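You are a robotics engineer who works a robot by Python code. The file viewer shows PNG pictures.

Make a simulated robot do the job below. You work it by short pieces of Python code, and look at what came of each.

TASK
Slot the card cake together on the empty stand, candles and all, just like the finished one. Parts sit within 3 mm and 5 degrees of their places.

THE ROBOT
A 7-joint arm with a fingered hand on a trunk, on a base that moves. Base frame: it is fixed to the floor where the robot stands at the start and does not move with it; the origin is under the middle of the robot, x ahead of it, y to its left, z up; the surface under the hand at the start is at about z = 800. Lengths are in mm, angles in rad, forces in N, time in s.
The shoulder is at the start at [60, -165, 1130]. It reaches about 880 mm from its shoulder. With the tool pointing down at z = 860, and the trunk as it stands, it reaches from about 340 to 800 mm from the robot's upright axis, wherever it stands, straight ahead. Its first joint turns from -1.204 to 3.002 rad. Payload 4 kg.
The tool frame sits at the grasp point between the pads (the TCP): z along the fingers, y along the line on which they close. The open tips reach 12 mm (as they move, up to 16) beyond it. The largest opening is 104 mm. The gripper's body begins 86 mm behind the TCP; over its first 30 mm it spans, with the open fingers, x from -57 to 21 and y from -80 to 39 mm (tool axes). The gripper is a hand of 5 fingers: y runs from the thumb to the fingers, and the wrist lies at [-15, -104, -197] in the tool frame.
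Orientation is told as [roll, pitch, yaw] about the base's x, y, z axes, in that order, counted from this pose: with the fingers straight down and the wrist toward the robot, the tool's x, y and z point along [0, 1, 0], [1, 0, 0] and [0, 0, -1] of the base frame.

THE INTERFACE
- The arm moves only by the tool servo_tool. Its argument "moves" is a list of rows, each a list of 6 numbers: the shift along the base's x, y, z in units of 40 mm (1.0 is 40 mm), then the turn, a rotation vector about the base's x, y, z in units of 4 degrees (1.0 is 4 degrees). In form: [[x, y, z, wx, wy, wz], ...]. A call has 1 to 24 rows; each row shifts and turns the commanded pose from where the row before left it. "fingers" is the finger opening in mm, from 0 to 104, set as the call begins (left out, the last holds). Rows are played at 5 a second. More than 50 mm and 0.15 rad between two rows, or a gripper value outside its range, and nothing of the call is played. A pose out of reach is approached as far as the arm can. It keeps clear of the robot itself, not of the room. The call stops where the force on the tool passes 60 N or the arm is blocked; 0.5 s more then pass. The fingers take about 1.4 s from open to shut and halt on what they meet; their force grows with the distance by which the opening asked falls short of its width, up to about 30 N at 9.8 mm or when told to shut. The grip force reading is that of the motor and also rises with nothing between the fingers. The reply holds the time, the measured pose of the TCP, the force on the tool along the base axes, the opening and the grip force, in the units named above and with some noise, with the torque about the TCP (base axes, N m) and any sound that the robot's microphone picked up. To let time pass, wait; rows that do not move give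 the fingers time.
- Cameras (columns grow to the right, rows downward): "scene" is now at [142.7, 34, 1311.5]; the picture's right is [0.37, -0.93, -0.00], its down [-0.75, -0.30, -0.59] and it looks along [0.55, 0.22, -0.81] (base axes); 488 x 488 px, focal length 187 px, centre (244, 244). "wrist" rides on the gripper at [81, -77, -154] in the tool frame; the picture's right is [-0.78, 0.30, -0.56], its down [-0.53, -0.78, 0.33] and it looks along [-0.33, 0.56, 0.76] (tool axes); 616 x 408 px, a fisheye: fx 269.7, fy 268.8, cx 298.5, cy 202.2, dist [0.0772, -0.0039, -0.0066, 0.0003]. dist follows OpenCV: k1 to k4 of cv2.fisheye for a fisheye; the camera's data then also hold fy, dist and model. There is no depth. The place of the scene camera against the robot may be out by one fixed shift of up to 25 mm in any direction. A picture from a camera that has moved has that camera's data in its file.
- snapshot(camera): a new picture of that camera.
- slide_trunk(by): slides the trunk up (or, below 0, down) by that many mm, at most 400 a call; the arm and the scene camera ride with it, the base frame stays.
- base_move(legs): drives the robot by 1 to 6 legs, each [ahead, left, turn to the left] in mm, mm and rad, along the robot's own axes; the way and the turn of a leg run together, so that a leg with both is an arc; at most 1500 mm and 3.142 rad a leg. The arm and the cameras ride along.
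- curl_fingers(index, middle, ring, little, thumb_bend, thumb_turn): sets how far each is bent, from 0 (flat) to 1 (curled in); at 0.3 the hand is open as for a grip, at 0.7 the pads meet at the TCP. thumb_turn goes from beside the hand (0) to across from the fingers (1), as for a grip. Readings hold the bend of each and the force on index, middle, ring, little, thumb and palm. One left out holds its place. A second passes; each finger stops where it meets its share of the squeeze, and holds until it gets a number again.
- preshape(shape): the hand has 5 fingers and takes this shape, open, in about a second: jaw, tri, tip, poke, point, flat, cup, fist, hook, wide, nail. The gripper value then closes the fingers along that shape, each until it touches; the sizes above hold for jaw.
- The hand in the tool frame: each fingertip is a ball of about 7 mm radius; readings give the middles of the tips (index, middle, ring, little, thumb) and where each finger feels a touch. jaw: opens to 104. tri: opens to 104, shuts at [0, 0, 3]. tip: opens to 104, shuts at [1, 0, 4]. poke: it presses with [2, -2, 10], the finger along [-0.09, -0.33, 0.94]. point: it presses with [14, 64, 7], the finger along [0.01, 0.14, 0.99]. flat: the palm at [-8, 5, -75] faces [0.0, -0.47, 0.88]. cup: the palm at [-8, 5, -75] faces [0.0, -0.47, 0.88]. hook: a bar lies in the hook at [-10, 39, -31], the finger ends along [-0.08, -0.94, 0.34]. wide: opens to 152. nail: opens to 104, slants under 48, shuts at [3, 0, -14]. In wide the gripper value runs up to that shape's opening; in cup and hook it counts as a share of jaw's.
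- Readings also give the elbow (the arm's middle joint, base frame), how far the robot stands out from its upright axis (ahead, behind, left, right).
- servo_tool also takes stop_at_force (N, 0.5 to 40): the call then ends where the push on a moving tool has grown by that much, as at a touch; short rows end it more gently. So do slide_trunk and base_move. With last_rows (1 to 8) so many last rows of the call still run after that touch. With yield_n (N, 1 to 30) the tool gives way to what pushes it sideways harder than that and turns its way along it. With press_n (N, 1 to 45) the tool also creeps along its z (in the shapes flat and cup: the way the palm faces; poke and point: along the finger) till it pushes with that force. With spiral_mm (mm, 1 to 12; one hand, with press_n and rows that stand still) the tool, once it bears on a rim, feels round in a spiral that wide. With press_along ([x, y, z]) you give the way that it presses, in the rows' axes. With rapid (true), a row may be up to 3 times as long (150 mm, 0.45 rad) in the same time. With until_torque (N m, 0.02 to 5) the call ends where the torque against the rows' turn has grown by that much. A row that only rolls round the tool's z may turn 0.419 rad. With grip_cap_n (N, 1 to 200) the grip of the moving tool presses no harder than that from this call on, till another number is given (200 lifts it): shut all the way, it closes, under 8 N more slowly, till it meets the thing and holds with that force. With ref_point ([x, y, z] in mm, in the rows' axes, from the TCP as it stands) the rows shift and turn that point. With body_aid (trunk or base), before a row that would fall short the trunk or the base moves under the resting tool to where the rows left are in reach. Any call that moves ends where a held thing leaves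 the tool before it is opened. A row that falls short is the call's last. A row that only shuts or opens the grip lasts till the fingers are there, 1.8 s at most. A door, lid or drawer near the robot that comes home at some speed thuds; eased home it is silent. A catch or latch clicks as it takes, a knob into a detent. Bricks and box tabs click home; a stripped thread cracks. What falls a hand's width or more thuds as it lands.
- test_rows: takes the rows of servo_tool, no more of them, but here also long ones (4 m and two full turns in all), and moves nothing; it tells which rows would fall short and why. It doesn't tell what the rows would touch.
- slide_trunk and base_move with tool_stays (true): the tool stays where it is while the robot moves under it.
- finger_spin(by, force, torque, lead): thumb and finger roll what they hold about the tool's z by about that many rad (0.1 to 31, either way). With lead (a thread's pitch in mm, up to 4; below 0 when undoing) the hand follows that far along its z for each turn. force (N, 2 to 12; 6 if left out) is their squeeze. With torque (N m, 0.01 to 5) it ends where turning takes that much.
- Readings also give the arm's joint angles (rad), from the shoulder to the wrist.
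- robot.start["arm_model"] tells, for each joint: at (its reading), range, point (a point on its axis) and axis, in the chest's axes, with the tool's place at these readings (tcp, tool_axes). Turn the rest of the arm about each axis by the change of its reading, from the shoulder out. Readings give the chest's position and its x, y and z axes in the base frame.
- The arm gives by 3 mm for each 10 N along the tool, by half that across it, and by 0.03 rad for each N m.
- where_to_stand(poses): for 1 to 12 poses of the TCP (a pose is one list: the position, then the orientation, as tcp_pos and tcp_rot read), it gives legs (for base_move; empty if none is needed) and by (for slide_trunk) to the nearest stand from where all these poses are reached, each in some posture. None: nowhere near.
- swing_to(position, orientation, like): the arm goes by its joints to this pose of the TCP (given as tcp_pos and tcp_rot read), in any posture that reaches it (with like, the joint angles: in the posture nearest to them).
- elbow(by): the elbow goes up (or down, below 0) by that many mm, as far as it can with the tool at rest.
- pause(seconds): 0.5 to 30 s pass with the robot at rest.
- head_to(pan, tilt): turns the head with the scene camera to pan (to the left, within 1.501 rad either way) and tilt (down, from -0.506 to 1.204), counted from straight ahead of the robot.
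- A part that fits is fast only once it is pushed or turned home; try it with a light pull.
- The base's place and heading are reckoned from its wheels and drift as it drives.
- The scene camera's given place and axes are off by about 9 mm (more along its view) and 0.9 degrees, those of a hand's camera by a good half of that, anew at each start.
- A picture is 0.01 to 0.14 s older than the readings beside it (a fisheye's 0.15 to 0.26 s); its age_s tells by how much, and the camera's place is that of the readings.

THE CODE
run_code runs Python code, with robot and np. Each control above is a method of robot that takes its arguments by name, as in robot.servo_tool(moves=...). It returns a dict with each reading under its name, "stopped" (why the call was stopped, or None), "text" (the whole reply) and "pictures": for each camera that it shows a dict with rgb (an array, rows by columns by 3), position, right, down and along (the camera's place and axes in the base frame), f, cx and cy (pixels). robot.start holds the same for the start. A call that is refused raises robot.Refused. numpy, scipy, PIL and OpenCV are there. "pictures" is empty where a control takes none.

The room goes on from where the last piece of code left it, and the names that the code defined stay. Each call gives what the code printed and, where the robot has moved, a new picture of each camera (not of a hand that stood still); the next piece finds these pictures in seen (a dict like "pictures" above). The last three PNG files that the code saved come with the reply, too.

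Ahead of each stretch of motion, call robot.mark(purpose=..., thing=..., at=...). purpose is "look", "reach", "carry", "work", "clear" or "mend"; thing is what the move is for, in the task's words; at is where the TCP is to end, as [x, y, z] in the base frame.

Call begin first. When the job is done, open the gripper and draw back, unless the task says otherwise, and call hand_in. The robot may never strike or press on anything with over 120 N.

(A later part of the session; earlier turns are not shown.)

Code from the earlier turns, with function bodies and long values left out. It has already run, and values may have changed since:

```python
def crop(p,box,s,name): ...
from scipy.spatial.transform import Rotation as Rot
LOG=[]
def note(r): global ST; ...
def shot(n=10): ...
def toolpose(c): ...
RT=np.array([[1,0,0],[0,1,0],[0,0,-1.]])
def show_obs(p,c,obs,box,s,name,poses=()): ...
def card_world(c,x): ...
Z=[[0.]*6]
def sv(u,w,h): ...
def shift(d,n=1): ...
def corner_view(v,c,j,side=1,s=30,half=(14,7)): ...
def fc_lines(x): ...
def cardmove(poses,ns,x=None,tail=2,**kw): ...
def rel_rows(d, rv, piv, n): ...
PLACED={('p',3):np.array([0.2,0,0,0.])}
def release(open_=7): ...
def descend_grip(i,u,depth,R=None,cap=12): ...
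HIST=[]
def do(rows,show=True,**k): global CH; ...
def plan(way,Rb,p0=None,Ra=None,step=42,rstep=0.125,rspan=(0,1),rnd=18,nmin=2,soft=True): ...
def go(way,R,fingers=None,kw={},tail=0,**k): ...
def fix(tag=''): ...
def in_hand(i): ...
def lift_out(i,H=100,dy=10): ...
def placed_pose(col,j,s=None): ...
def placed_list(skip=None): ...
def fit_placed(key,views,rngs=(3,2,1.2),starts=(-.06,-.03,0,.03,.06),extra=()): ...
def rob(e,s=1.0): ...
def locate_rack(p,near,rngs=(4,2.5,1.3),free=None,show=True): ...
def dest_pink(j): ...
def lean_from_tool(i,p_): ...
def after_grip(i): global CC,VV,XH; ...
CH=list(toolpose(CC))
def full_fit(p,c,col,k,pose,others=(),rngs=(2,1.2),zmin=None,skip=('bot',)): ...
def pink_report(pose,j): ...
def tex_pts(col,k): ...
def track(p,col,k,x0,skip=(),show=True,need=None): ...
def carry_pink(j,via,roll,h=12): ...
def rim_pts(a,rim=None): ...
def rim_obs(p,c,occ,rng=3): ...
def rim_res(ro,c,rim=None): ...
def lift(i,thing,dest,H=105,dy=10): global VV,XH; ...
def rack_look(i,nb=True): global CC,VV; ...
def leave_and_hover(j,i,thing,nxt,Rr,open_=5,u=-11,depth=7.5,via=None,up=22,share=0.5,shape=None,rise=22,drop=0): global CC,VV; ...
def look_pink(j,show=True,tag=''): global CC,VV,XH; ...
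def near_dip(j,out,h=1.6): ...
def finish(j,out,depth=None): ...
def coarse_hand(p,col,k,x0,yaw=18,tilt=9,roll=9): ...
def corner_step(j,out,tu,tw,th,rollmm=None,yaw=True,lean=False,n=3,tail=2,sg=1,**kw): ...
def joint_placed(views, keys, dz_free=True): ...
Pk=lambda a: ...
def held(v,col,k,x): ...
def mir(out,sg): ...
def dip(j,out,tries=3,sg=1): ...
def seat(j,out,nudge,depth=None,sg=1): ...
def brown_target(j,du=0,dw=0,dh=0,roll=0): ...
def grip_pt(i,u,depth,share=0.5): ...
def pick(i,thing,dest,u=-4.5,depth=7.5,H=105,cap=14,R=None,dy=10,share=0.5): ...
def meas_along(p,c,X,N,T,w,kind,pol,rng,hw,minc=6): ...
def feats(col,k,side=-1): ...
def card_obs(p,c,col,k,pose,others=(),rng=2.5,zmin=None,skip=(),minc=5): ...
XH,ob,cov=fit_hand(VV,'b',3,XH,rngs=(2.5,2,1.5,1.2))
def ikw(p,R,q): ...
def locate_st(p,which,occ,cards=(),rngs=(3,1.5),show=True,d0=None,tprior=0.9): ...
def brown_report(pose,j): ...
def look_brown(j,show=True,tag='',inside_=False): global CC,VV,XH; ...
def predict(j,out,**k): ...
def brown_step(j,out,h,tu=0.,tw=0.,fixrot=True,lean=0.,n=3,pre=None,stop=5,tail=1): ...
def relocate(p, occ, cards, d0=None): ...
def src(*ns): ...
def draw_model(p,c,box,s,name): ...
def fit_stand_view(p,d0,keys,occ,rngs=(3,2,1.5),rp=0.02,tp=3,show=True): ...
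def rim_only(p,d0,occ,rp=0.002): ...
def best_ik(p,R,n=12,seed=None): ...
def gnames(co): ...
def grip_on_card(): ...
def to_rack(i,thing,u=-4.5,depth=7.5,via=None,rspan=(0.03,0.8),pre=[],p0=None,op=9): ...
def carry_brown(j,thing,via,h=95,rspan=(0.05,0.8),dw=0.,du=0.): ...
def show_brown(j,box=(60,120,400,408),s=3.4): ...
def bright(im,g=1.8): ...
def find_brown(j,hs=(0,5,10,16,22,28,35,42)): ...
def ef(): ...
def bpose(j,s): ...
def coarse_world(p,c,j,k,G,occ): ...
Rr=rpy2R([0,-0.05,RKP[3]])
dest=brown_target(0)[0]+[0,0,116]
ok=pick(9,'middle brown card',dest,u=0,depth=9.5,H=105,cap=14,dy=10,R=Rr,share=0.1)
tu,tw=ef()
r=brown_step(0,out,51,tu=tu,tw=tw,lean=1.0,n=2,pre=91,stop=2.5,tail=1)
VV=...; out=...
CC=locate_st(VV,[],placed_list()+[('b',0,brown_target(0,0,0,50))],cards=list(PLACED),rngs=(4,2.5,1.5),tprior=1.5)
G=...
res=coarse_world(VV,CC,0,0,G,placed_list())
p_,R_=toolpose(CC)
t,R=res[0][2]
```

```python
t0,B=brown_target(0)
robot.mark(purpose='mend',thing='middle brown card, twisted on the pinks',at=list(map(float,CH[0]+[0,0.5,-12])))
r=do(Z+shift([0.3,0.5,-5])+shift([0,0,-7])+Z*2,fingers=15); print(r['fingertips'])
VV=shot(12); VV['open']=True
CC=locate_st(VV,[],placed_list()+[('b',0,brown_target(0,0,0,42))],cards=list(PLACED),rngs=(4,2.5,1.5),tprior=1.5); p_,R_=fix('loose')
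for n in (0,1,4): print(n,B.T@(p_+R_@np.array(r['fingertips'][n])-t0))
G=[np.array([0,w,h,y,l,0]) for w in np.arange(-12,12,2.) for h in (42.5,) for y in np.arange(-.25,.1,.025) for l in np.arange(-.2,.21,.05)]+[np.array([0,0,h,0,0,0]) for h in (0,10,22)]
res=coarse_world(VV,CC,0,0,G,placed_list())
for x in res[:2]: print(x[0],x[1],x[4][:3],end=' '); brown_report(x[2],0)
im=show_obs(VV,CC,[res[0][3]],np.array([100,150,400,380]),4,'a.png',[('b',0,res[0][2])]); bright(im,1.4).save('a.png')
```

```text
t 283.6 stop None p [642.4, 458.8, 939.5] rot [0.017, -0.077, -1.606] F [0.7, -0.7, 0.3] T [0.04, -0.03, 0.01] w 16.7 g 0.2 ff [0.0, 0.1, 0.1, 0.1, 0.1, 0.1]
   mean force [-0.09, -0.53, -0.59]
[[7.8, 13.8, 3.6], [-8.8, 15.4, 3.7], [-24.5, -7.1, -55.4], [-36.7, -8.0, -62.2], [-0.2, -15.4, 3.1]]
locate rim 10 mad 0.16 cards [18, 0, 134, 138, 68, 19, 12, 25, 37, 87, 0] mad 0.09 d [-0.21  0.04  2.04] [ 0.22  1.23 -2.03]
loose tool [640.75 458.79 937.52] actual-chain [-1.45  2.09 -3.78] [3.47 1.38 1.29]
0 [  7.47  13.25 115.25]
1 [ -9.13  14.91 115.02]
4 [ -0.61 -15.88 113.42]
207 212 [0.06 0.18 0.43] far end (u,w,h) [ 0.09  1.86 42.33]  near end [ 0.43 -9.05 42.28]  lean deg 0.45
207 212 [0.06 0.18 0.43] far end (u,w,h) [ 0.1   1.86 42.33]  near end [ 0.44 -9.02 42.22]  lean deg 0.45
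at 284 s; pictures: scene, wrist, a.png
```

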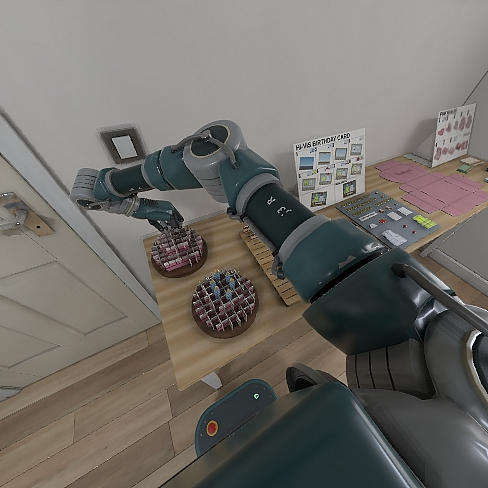

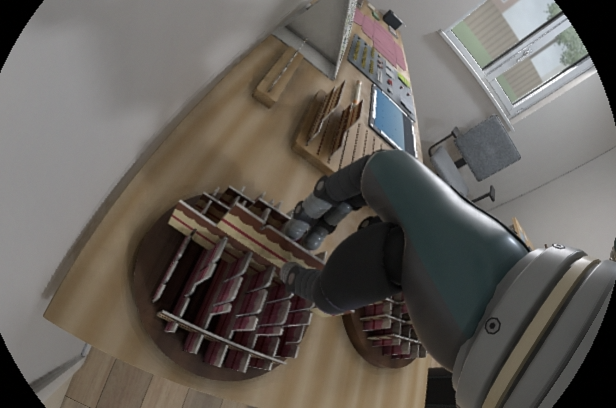

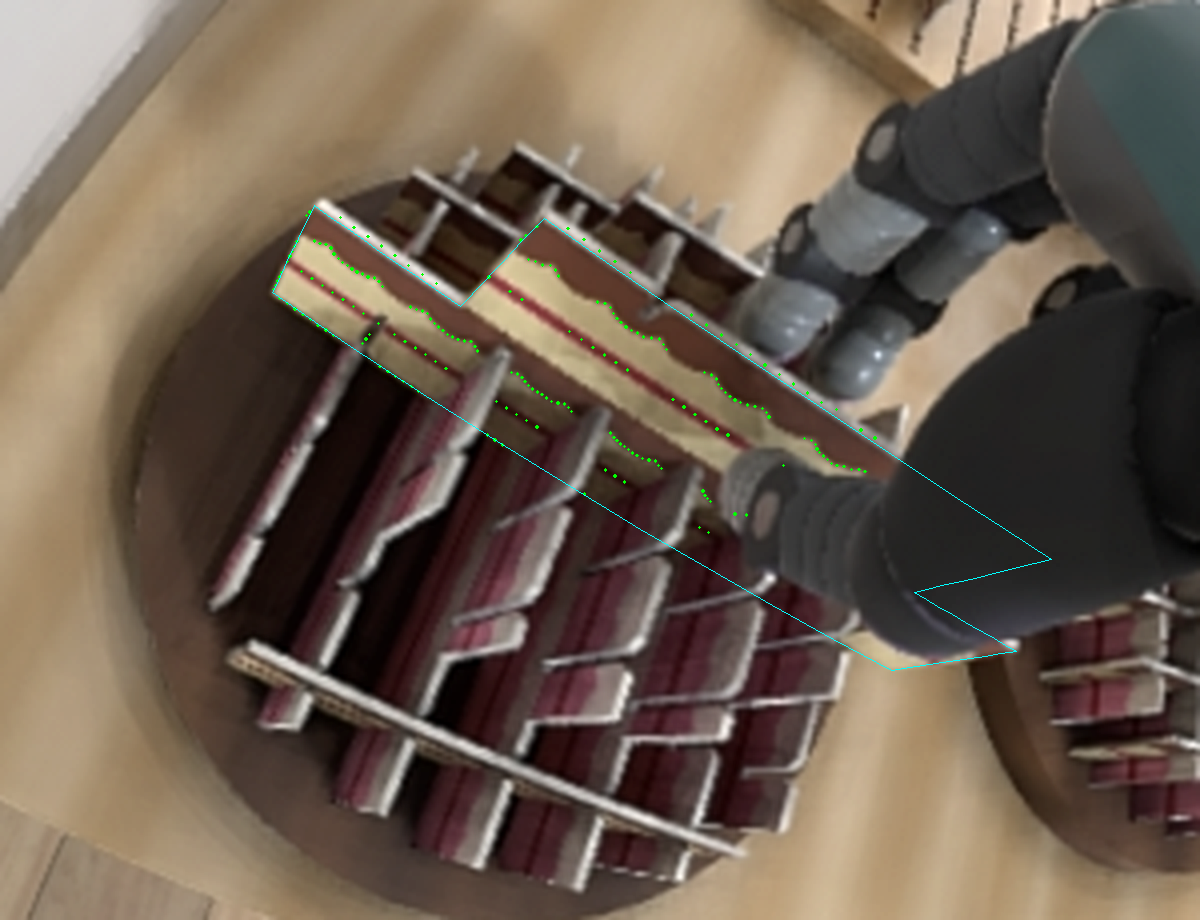

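```python
r=do(shift(B@[0.4,-2.0,1.5])+Z*2,fingers=1.0); print(r['fingertips'])
r=do(shift(B@[0,3.0,0],2)+Z*2); print(r['fingertips'])
VV=shot(12)
CC=locate_st(VV,[],placed_list()+[('b',0,brown_target(0,0,0,42))],cards=list(PLACED),rngs=(4,2.5,1.5),tprior=1.5); p_,R_=fix('light')
for n in (0,1,4): print(n,B.T@(p_+R_@np.array(r['fingertips'][n])-t0))
G=[np.array([0,w,h,y,l,0]) for w in np.arange(-8,8,2.) for h in (38,42.5) for y in np.arange(-.15,.1,.025) for l in np.arange(-.15,.16,.05)]+[np.array([0,0,h,0,0,0]) for h in (0,10,22)]
res=coarse_world(VV,CC,0,0,G,placed_list())
for x in res[:2]: print(x[0],x[1],x[4][:3],end=' '); brown_report(x[2],0)
im=show_obs(VV,CC,[res[0][3]],np.array([100,150,400,380]),4,'a.png',[('b',0,res[0][2])]); bright(im,1.4).save('a.png')
```

```text
t 284.7 stop None p [641.8, 459.9, 939.6] rot [0.018, -0.077, -1.606] F [0.2, 0.2, -0.2] T [0.0, 0.03, 0.05] w 0.1 g 13.3 ff [0.5, 0.6, 0.0, 0.1, 1.3, 0.0]
   mean force [-0.32, -0.19, 0.68]
[[9.1, 4.8, 4.0], [-8.9, 5.4, 3.5], [-24.5, -7.1, -55.4], [-36.7, -8.0, -62.2], [-0.5, -9.7, 2.9]]
t 285.8 stop None p [641.3, 458.6, 940.4] rot [0.017, -0.077, -1.606] F [-0.1, 0.6, 0.1] T [0.0, 0.01, 0.0] w 0.9 g 14.2 ff [5.4, 5.8, 0.0, 0.0, 11.3, 0.0]
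   mean force [-0.37, -0.42, 0.12]
[[8.1, 4.9, 3.2], [-8.8, 4.0, 3.2], [-25.3, -6.6, -64.9], [-36.0, -5.5, -69.2], [0.5, -6.8, 1.5]]
locate rim 11 mad 0.16 cards [18, 0, 139, 140, 93, 63, 34, 25, 37, 71, 0] mad 0.08 d [-0.45  0.05  1.57] [-0.74  0.97  0.06]
light tool [640.65 458.54 939.87] actual-chain [-1.91  2.86 -2.93] [3.46 1.12 1.06]
0 [  7.65   4.59 117.33]
1 [ -9.25   3.75 117.  ]
4 [ -0.    -7.18 118.02]
243 249 [0.06 0.08 0.22] far end (u,w,h) [ 0.13  3.13 44.4 ]  near end [  0.66 -10.41  42.79]  lean deg 1.50
243 249 [0.06 0.08 0.22] far end (u,w,h) [ 0.13  3.13 44.39]  near end [  0.66 -10.41  42.78]  lean deg 1.50
at 286 s; pictures: scene, wrist, a.png
```

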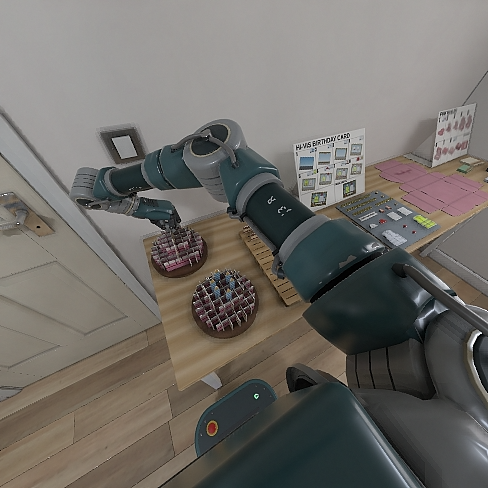

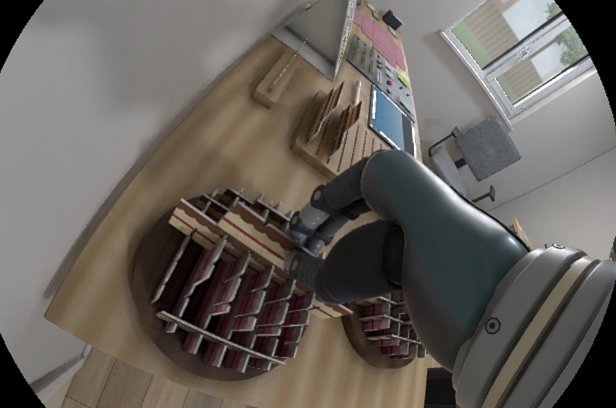

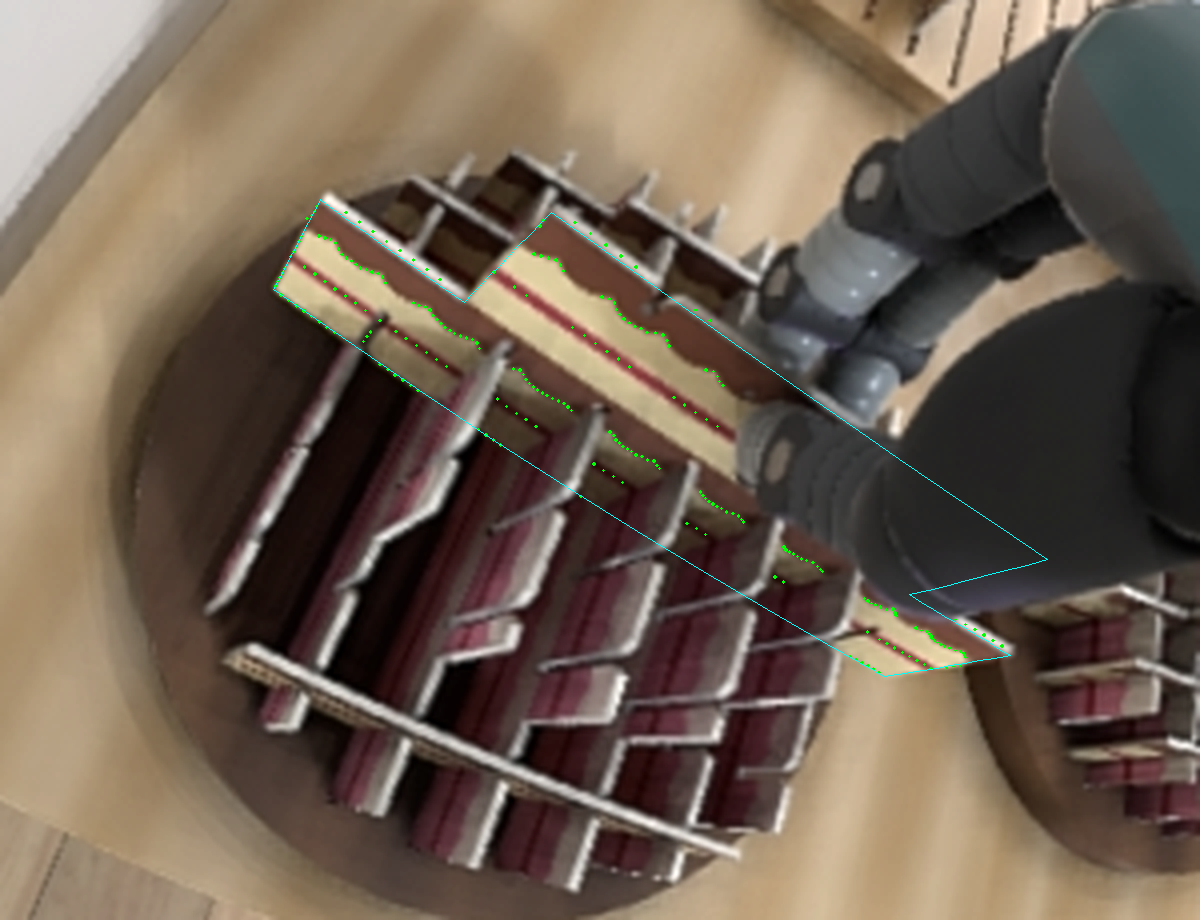

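```python
t,R=res[0][2]; p_,R_=toolpose(CC); XH=np.r_[R_.T@(t-p_),Rot.from_matrix(R_.T@R@RT.T).as_rotvec()]
out=brown_report(card_world(CC,XH),0)
r=brown_step(0,out,44.5,tu=0,tw=0,lean=1.0,n=3,pre=None,stop=3,tail=1)
print(r['joint angles'])
if min(r['finger forces'][4],r['finger forces'][0]+r['finger forces'][1])>5:
    out=look_brown(0,tag='aligned'); show_brown(0,(100,150,400,380),4)
else:
    VV=shot(12); bright(crop(VV,(100,150,400,380),4,'a.png'),1.5).save('a.png'); print(r['fingertips'])
```

```text
far end (u,w,h) [ 0.13  3.13 44.4 ]  near end [  0.66 -10.41  42.79]  lean deg 1.50
t 286.8 stop None p [642.2, 455.1, 941.6] rot [0.008, -0.103, -1.53] F [0.8, 0.4, 0.3] T [-0.03, 0.05, -0.05] w 0.9 g 14.7 ff [5.4, 5.9, 0.0, 0.0, 11.4, 0.0]
[1.674, 0.016, -2.026, 1.038, -1.703, 1.836, -0.658]
locate rim 10 mad 0.11 cards [17, 0, 124, 139, 97, 67, 35, 13, 37, 37, 0] mad 0.08 d [-0.02 -0.88 -1.51] [-0.55  0.54 -1.38]
aligned tool [641.35 455.94 940.69] act-chain [-1.63  1.95 -3.08] in hand deg [ 5.81 -0.49  4.68] z 76.2 n 251 inl 0.98 sdz 0.23
far end (u,w,h) [ 0.56  1.58 44.34]  near end [ 0.57  0.71 43.92]  lean deg -0.04
at 287 s; pictures: scene, wrist, a.png, b.png
```

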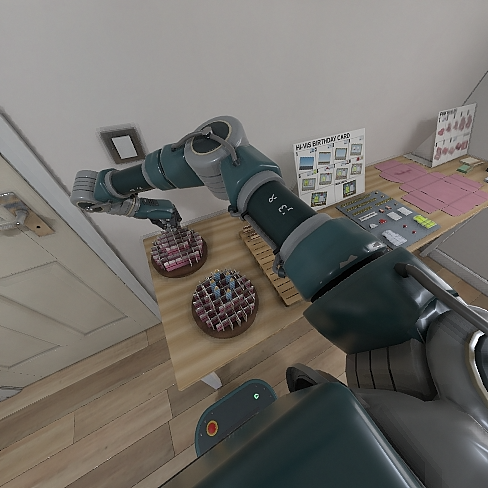

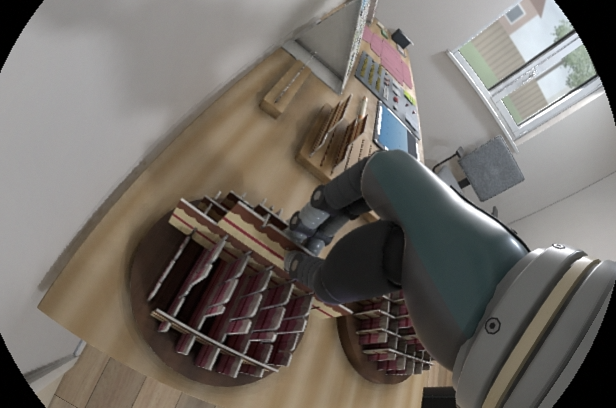

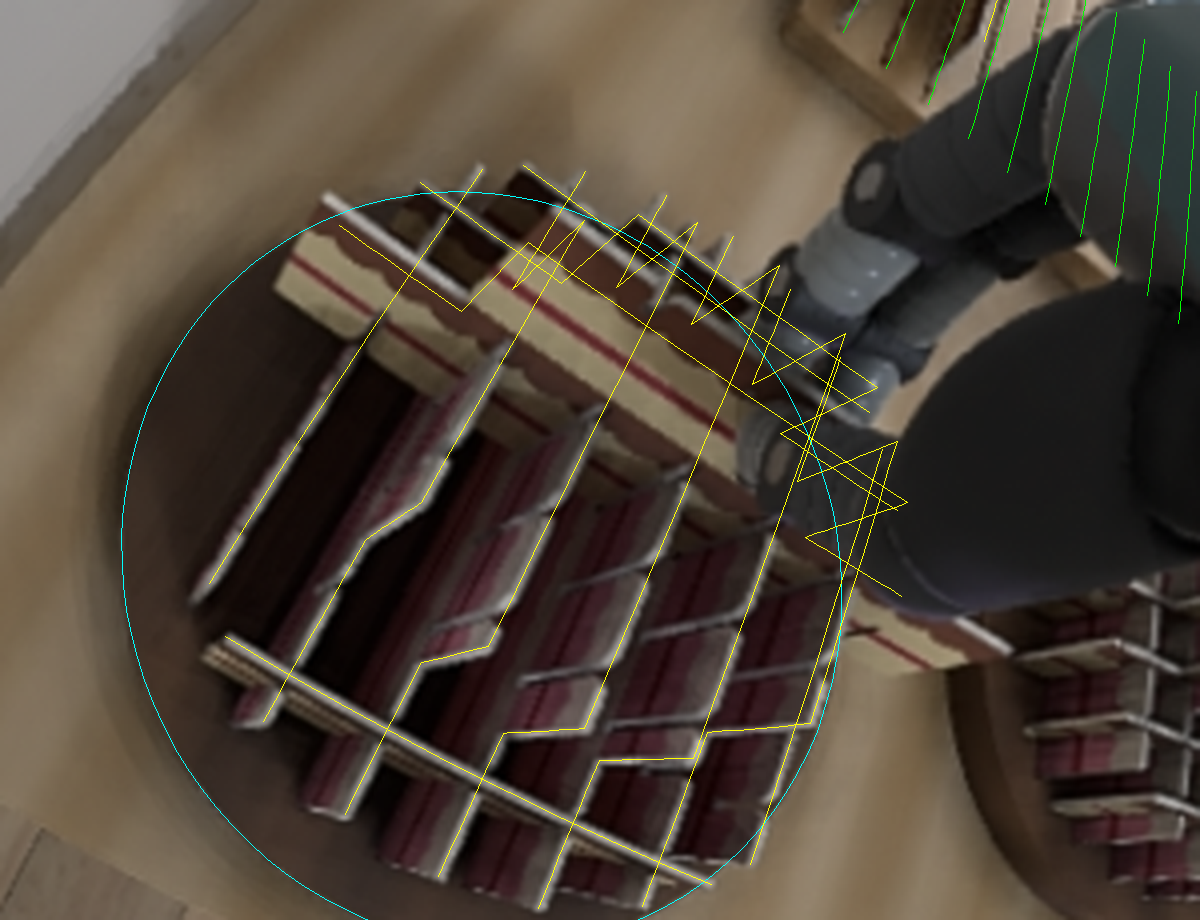

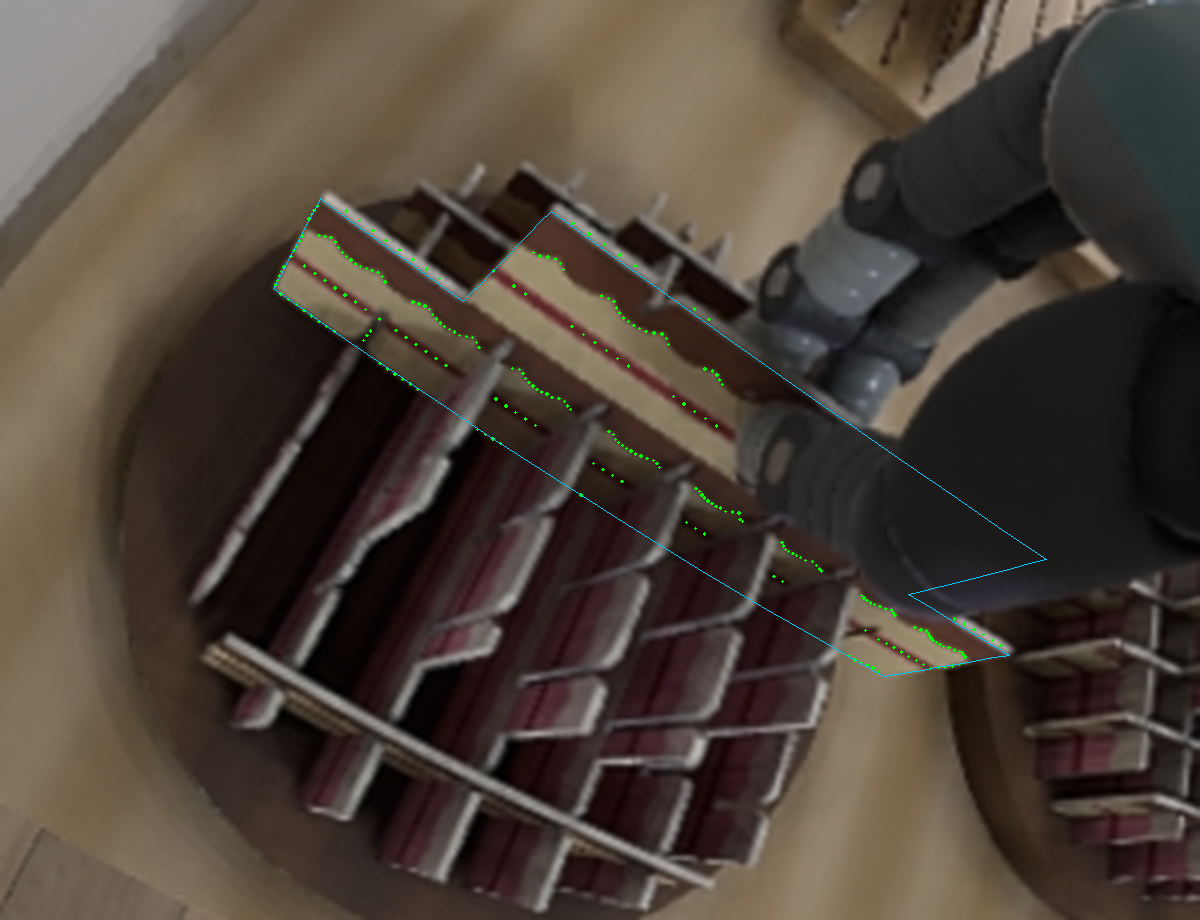

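```python
r=do(shift(B@[-0.3,-0.9,-0.7])+shift([0,0,-4.3])+Z,stop_at_force=3)
def let_go(j,thing):
    global VV,CC
    robot.mark(purpose='clear',thing=thing,at=list(map(float,CH[0]+[0,0,20])))
    r=do(Z*2,fingers=9)
    VV=shot(12); VV['open']=True
    CC=locate_st(VV,[],placed_list()+[('b',abs(j),brown_target(j,0,0,10))],cards=list(PLACED),rngs=(4,2.5,1.5),tprior=1.5); fix('opened')
    bb=find_brown(j)
    im=show_obs(VV,CC,[bb[2]],np.array([100,150,400,400]),4,'a.png',[('b',abs(j),brown_target(j))]); bright(im,1.4).save('a.png'); return bb
bb=let_go(0,'middle brown card')
```

```text
t 287.8 stop None p [639.9, 457.4, 937.3] rot [0.008, -0.103, -1.53] F [0.6, -0.3, 0.7] T [0.01, 0.04, 0.0] w 1.0 g 14.4 ff [5.6, 5.7, 0.0, 0.0, 11.6, 0.0]
t 289.2 stop None p [639.9, 457.5, 937.4] rot [0.008, -0.103, -1.53] F [-0.3, -0.1, 0.2] T [0.03, -0.01, 0.02] w 8.2 g 0.1 ff [0.0, 0.0, 0.1, 0.0, 0.0, 0.1]
   mean force [-0.01, -0.27, -0.21]
locate rim 10 mad 0.23 cards [21, 0, 129, 155, 78, 24, 19, 29, 37, 87, 106] mad 0.09 d [-0.2  -0.19  0.71] [-0.55  0.68  0.05]
opened tool [639.76 457.08 936.08] actual-chain [-2.95  2.18 -2.68] [ 1.71 -1.28  1.66]
inl 149 / 153 sd [0.13 0.36 0.95]
far end (u,w,h) [ 0.03 -0.1   1.21]  near end [ 0.04 -1.89  2.36]  lean deg 0.07
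at 289 s; pictures: scene, wrist, a.png
```

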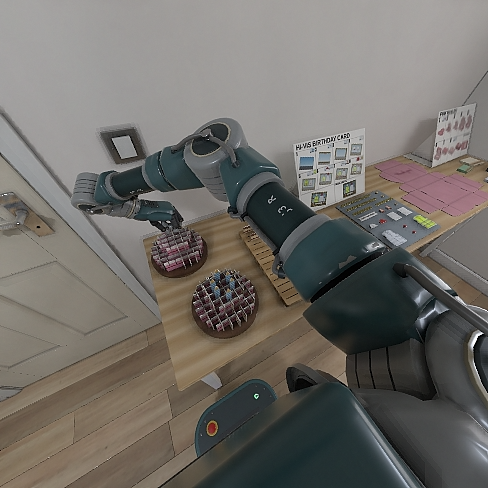

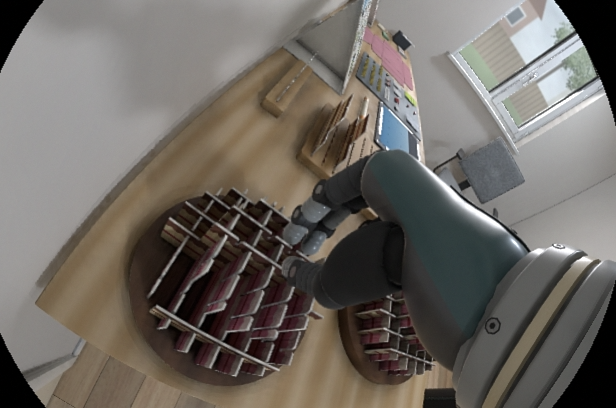

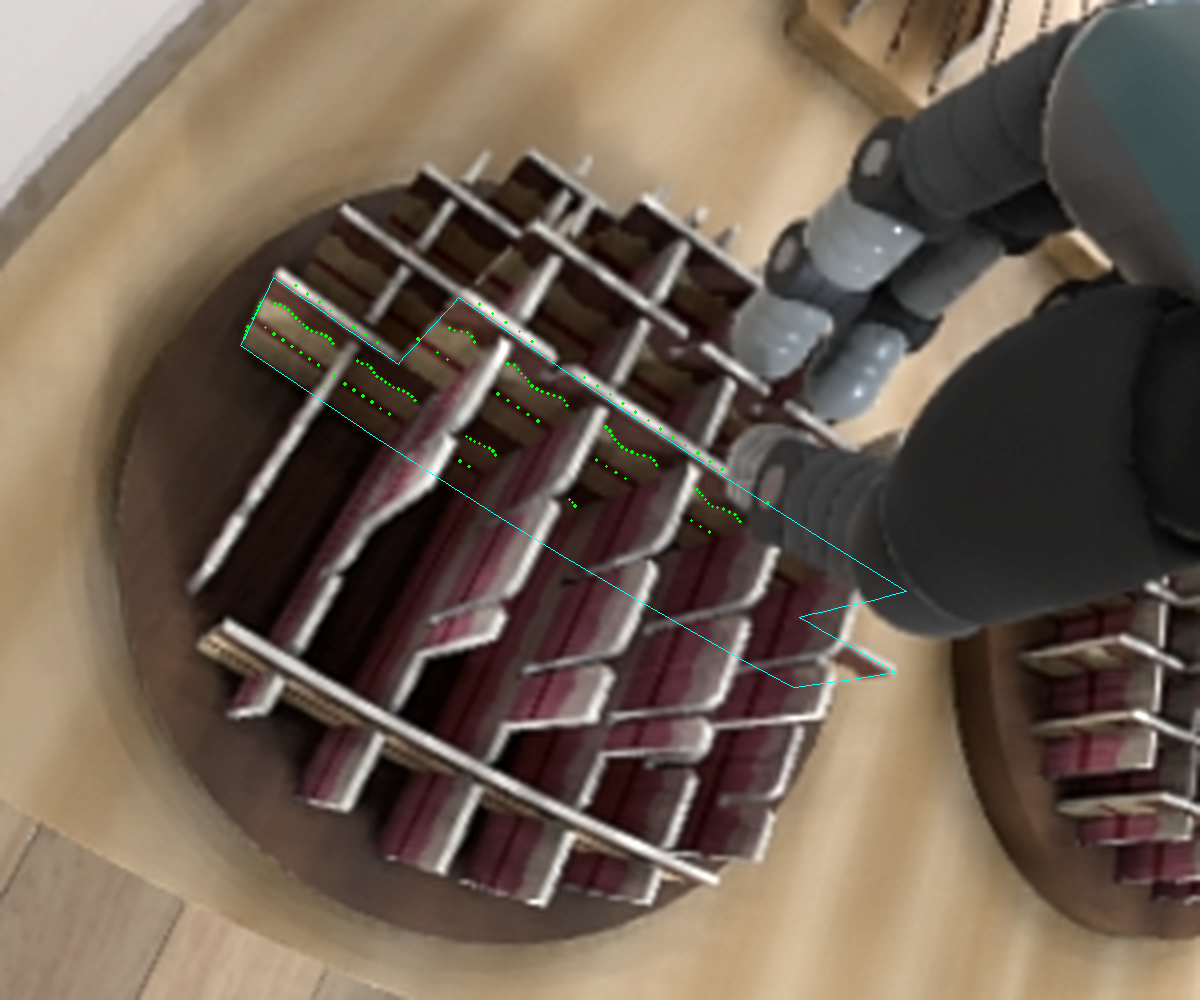

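```python
PLACED['b',0]=np.zeros(4)
print([(l['clock'],l['grip_force'],l['finger forces'][4]) for l in LOG if l['grip_force']>2][:14])
CH=[np.array(toolpose(CC)[0]),toolpose(CC)[1]] if False else CH
p_=CH[0].copy()
to_rack(13,'second notched brown card',u=-6.0,depth=11,via=[p_+[-3,-20,10],[625,290,955]],rspan=(0.05,0.85))
draw_model(VV,CC,(100,60,460,408),3,'a.png');
```

```text
[(17.1, 12.0, 5.3), (21.9, 12.7, 11.0), (26.2, 12.9, 10.8), (27.3, 11.6, 10.8), (27.8, 12.9, 10.9), (28.5, 11.8, 11.1), (29.2, 11.9, 11.1), (30.1, 12.4, 11.2), (31.2, 12.4, 11.5), (33.2, 12.1, 11.3), (40.4, 11.6, 9.1), (41.7, 12.1, 0.1), (44.9, 14.1, 12.2), (46.9, 13.6, 12.1)]
18 every row is in reach
t 293.2 stop None p [605.0, 115.3, 907.7] rot [0.003, -0.048, -0.041] F [0.2, -0.6, -0.4] T [-0.03, 0.01, -0.01] w 8.1 g 0.0 ff [0.0, 0.0, 0.0, 0.1, 0.1, 0.0]
[1.822, 1.237, -2.182, 1.655, -2.002, 0.597, -2.403] [201.4, 16.9, 1218.8]
  card 13 258 265 [ 0.05 -0.02] lean 29 was 26
rack locate n 567 inl 537 grooves 44 d [ 0.33 -2.94  0.84] [ 0.39  0.45 -0.57] card [-0.02  0.01] [30.2   0.71] was 29.47763363628288
rack hover tool [605.74 116.4  908.34] actual-chain [-2.81  3.28 -1.31] [ 1.2  -0.36  4.95]
at 293 s; pictures: scene, wrist, a.png
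```

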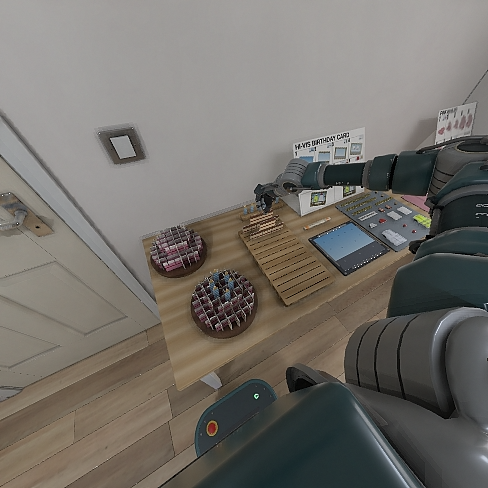

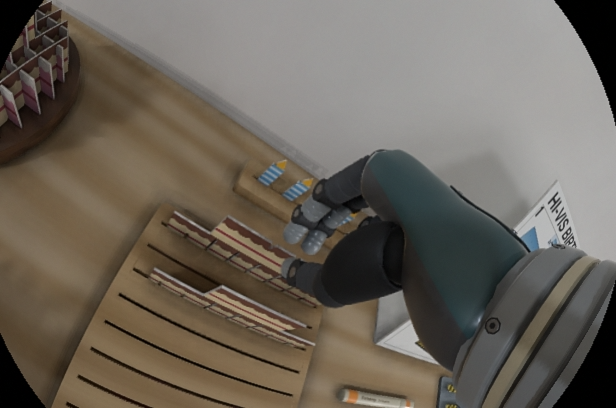

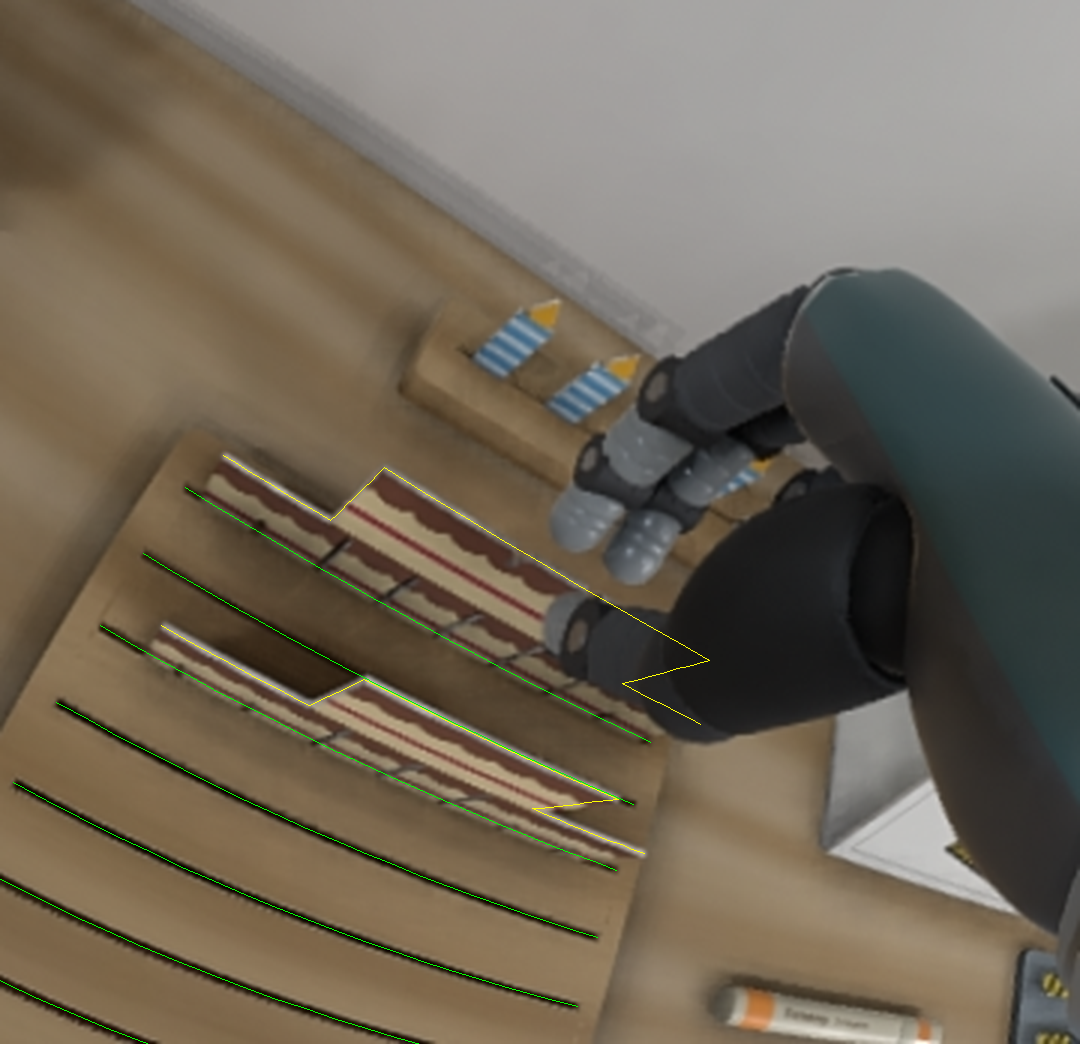

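```python
def rebase(d):
    global CH
    d=np.array(d,float); CH=[CH[0]+d,CH[1]]; h=HIST[-1]; HIST[-1]=(h[0],h[1],h[2]-d,h[3])
rebase([-2.3,2.4,-1.6])
dest=brown_target(1)[0]+[-6,0,116]
ok=pick(13,'second notched brown card',dest,u=-6,depth=11,H=105,cap=9,dy=10,R=Rr,share=0.2)
print(ok,XH); grip_on_card()
if ok and XH[2]<81.5:
    out=carry_brown(1,'second notched brown card',[[625,290,1003]],dw=0.0,h=95)
    if out is not None: show_brown(1)
```

```text
t 294.6 stop None p [608.8, 111.4, 885.4] rot [0.003, -0.048, -0.043] F [0.3, 0.1, -0.6] T [0.04, 0.01, -0.02] w 8.1 g 0.1 ff [0.1, 0.1, 0.0, 0.1, 0.0, 0.0]
t 295.7 stop None p [608.8, 110.0, 884.4] rot [0.002, -0.047, -0.041] F [0.9, 0.7, 0.4] T [-0.01, 0.0, 0.01] w 0.0 g 8.9 ff [3.4, 5.0, 0.0, 0.0, 8.5, 0.0]
   mean force [0.05, -0.12, 0.2]
   tips [[8.2, 7.0, 2.3], [-8.7, 7.6, 3.8]] [0.1, -5.9, 2.9]
rack locate n 537 inl 503 grooves 40 d [ 0.43 -2.62  0.73] [-0.29  0.82  0.73] card [-0.2   0.02] [32.16 -1.12] was 25.850143493285408
grip tool [608.95 111.15 885.14] actual-chain [ 0.72 -0.84  0.49] [ 1.18 -0.03  3.62]
   lean from tool 21
t 297.8 stop None p [608.3, 120.7, 988.4] rot [0.002, -0.049, -0.045] F [0.1, 0.0, 0.4] T [0.0, -0.01, 0.0] w 0.0 g 9.3 ff [4.0, 4.6, 0.0, 0.1, 8.5, 0.0]
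hand fit t [ 8.51 -2.96 77.83] deg [3.05 1.29 1.07] sd [0.07 0.06 0.2 ] [0.04 0.08 0.03] n 299 inl 298 mad 0.050
True [ 8.51 -2.96 77.83  0.05  0.02  0.02]
tips in card frame: index [ 2.19  5.71 73.71] middle [-15.37   6.89  74.86] thumb [-6.69 -5.17 74.42]
[635.21 481.29 992.89] [-0.02 -0.05 -1.59]
19 every row is in reach
t 301.9 stop None p [635.1, 481.4, 993.0] rot [-0.026, -0.054, -1.583] F [-0.3, -0.1, 0.2] T [0.02, 0.04, -0.02] w 0.0 g 9.3 ff [3.9, 4.6, 0.0, 0.0, 8.5, 0.0]
[1.758, -0.031, -1.997, 0.974, -1.573, 1.906, -0.677]
locate rim 16 mad 0.09 cards [17, 0, 70, 105, 108, 55, 40, 22, 38, 57, 5, 85] mad 0.09 d [-0.29  0.28  1.41] [-1.21  0.57  0.1 ]
hover tool [634.33 480.44 992.95] act-chain [-0.87 -0.85  0.06] in hand deg [3.01 1.26 1.27] z 77.7 n 310 inl 0.96 sdz 0.20
far end (u,w,h) [-0.84  0.94 94.87]  near end [-0.84  1.08 95.44]  lean deg -0.11
at 302 s; pictures: scene, wrist, a.png, b.png
```

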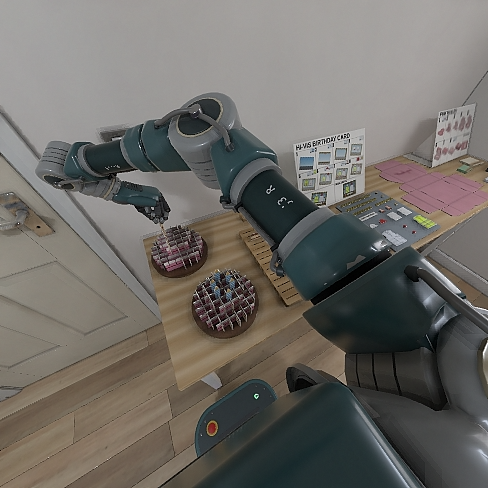

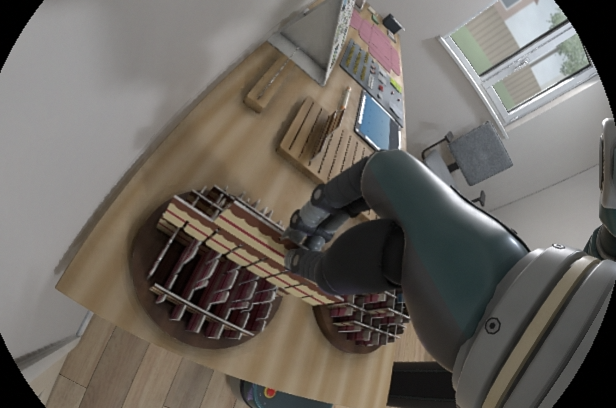

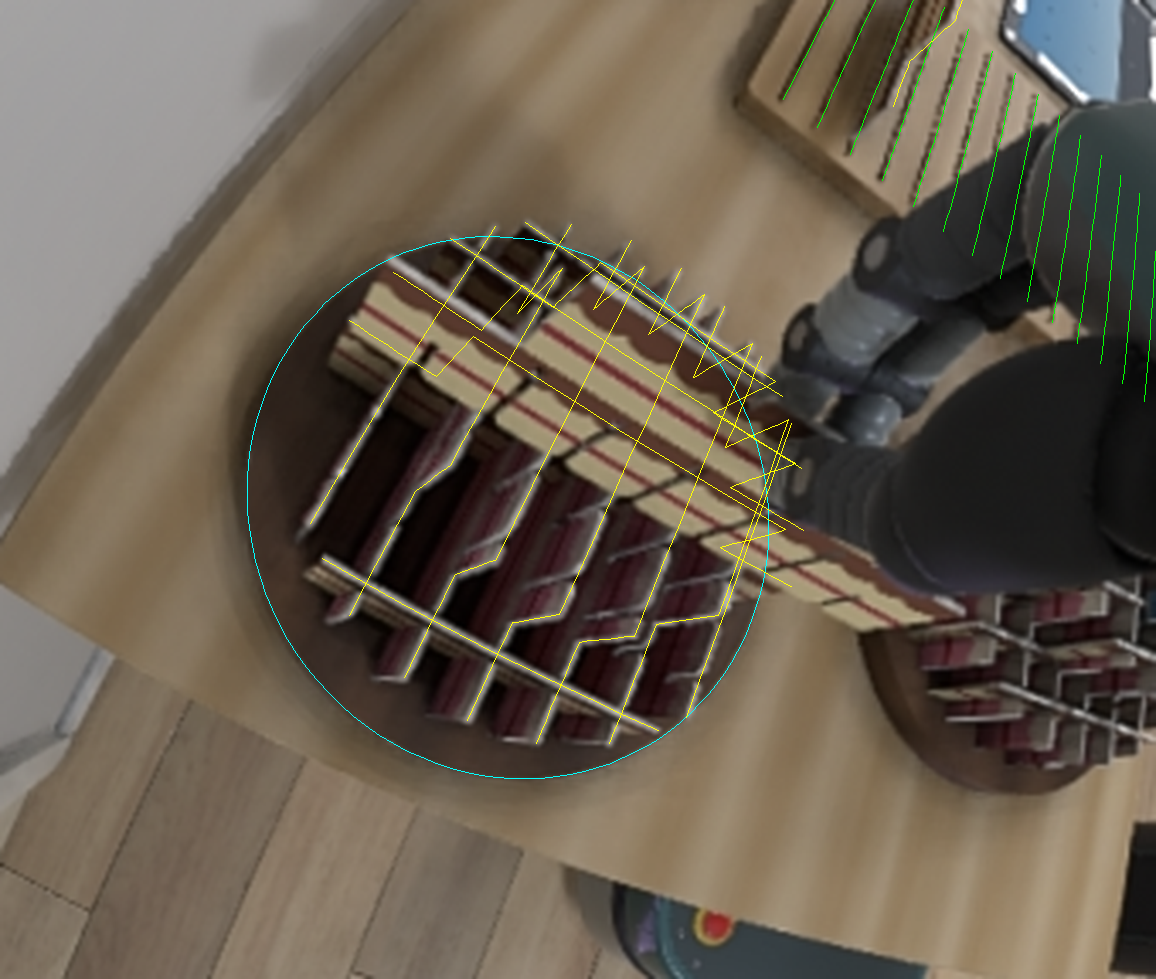

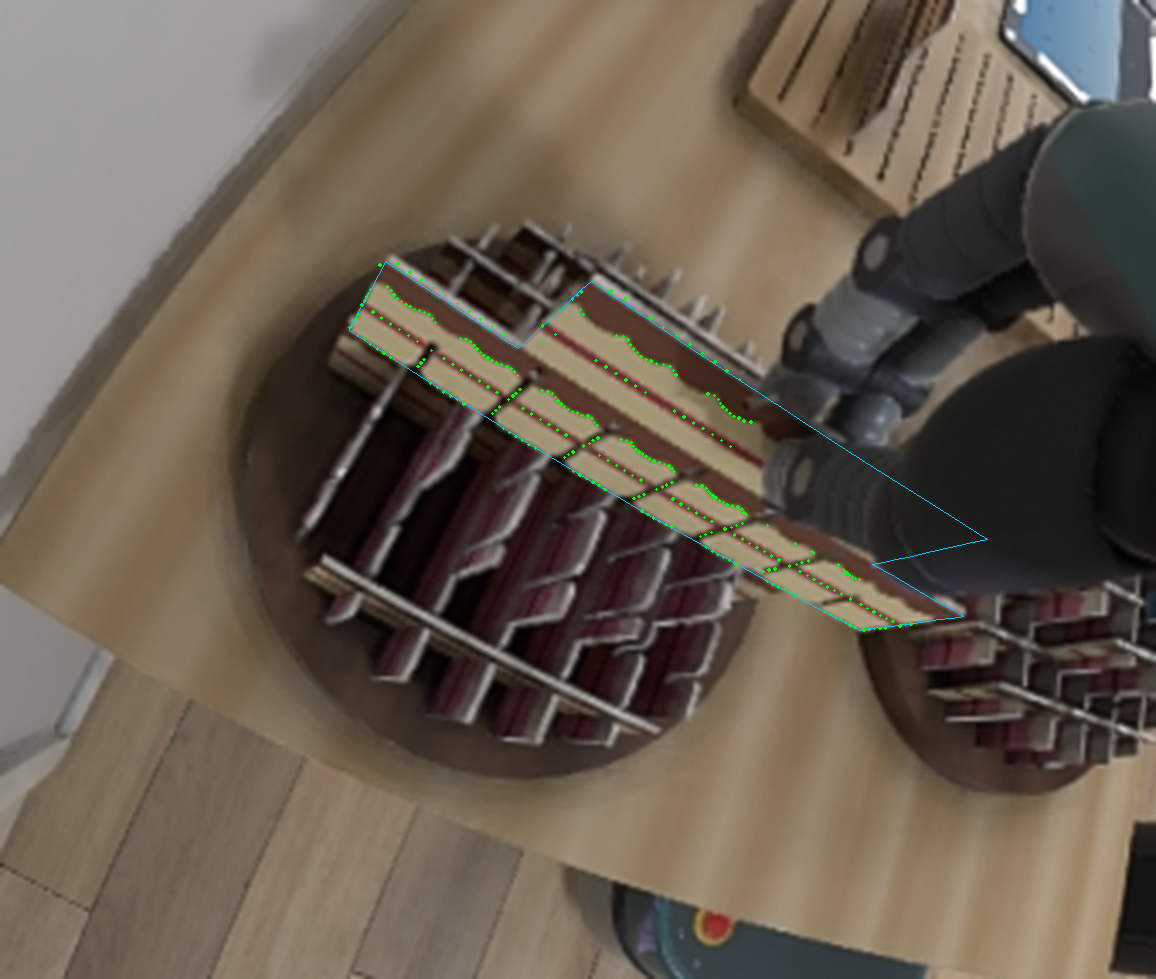

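```python
def held_ok(r): return min(r['finger forces'][4],r['finger forces'][0]+r['finger forces'][1])>4
def after_step(r,j,tag):
    global VV
    if held_ok(r):
        out=look_brown(j,tag=tag); show_brown(j,(100,150,400,400),4); return out
    VV=shot(12); bright(crop(VV,(100,150,400,400),4,'a.png'),1.5).save('a.png'); print('LOST',r['fingertips']); return None
tu,tw=ef(); print(tu,tw)
r=brown_step(1,out,80,tu=tu*0.6,tw=tw*0.6,lean=0.0,n=1,pre=91,stop=2.5,tail=1)
out=after_step(r,1,'entered')
```

```text
-0.9289824585551667 1.2873580926096793
t 303.2 stop None p [634.7, 481.3, 977.7] rot [-0.024, -0.052, -1.582] F [-0.7, -0.6, 0.1] T [-0.01, 0.06, 0.0] w 0.0 g 8.8 ff [3.8, 4.6, 0.1, 0.0, 8.5, 0.0]
locate rim 16 mad 0.13 cards [17, 0, 68, 98, 104, 49, 38, 25, 131, 79, 9, 27] mad 0.10 d [-0.07 -0.28  1.75] [-0.83  1.01 -1.75]
entered tool [633.9  481.55 977.37] act-chain [-1.34  0.02 -0.35] in hand deg [3.03 1.14 1.33] z 77.8 n 299 inl 0.98 sdz 0.22
far end (u,w,h) [-1.37 -0.18 79.08]  near end [-1.37 -0.1  79.98]  lean deg -0.04
at 303 s; pictures: scene, wrist, a.png, b.png
```

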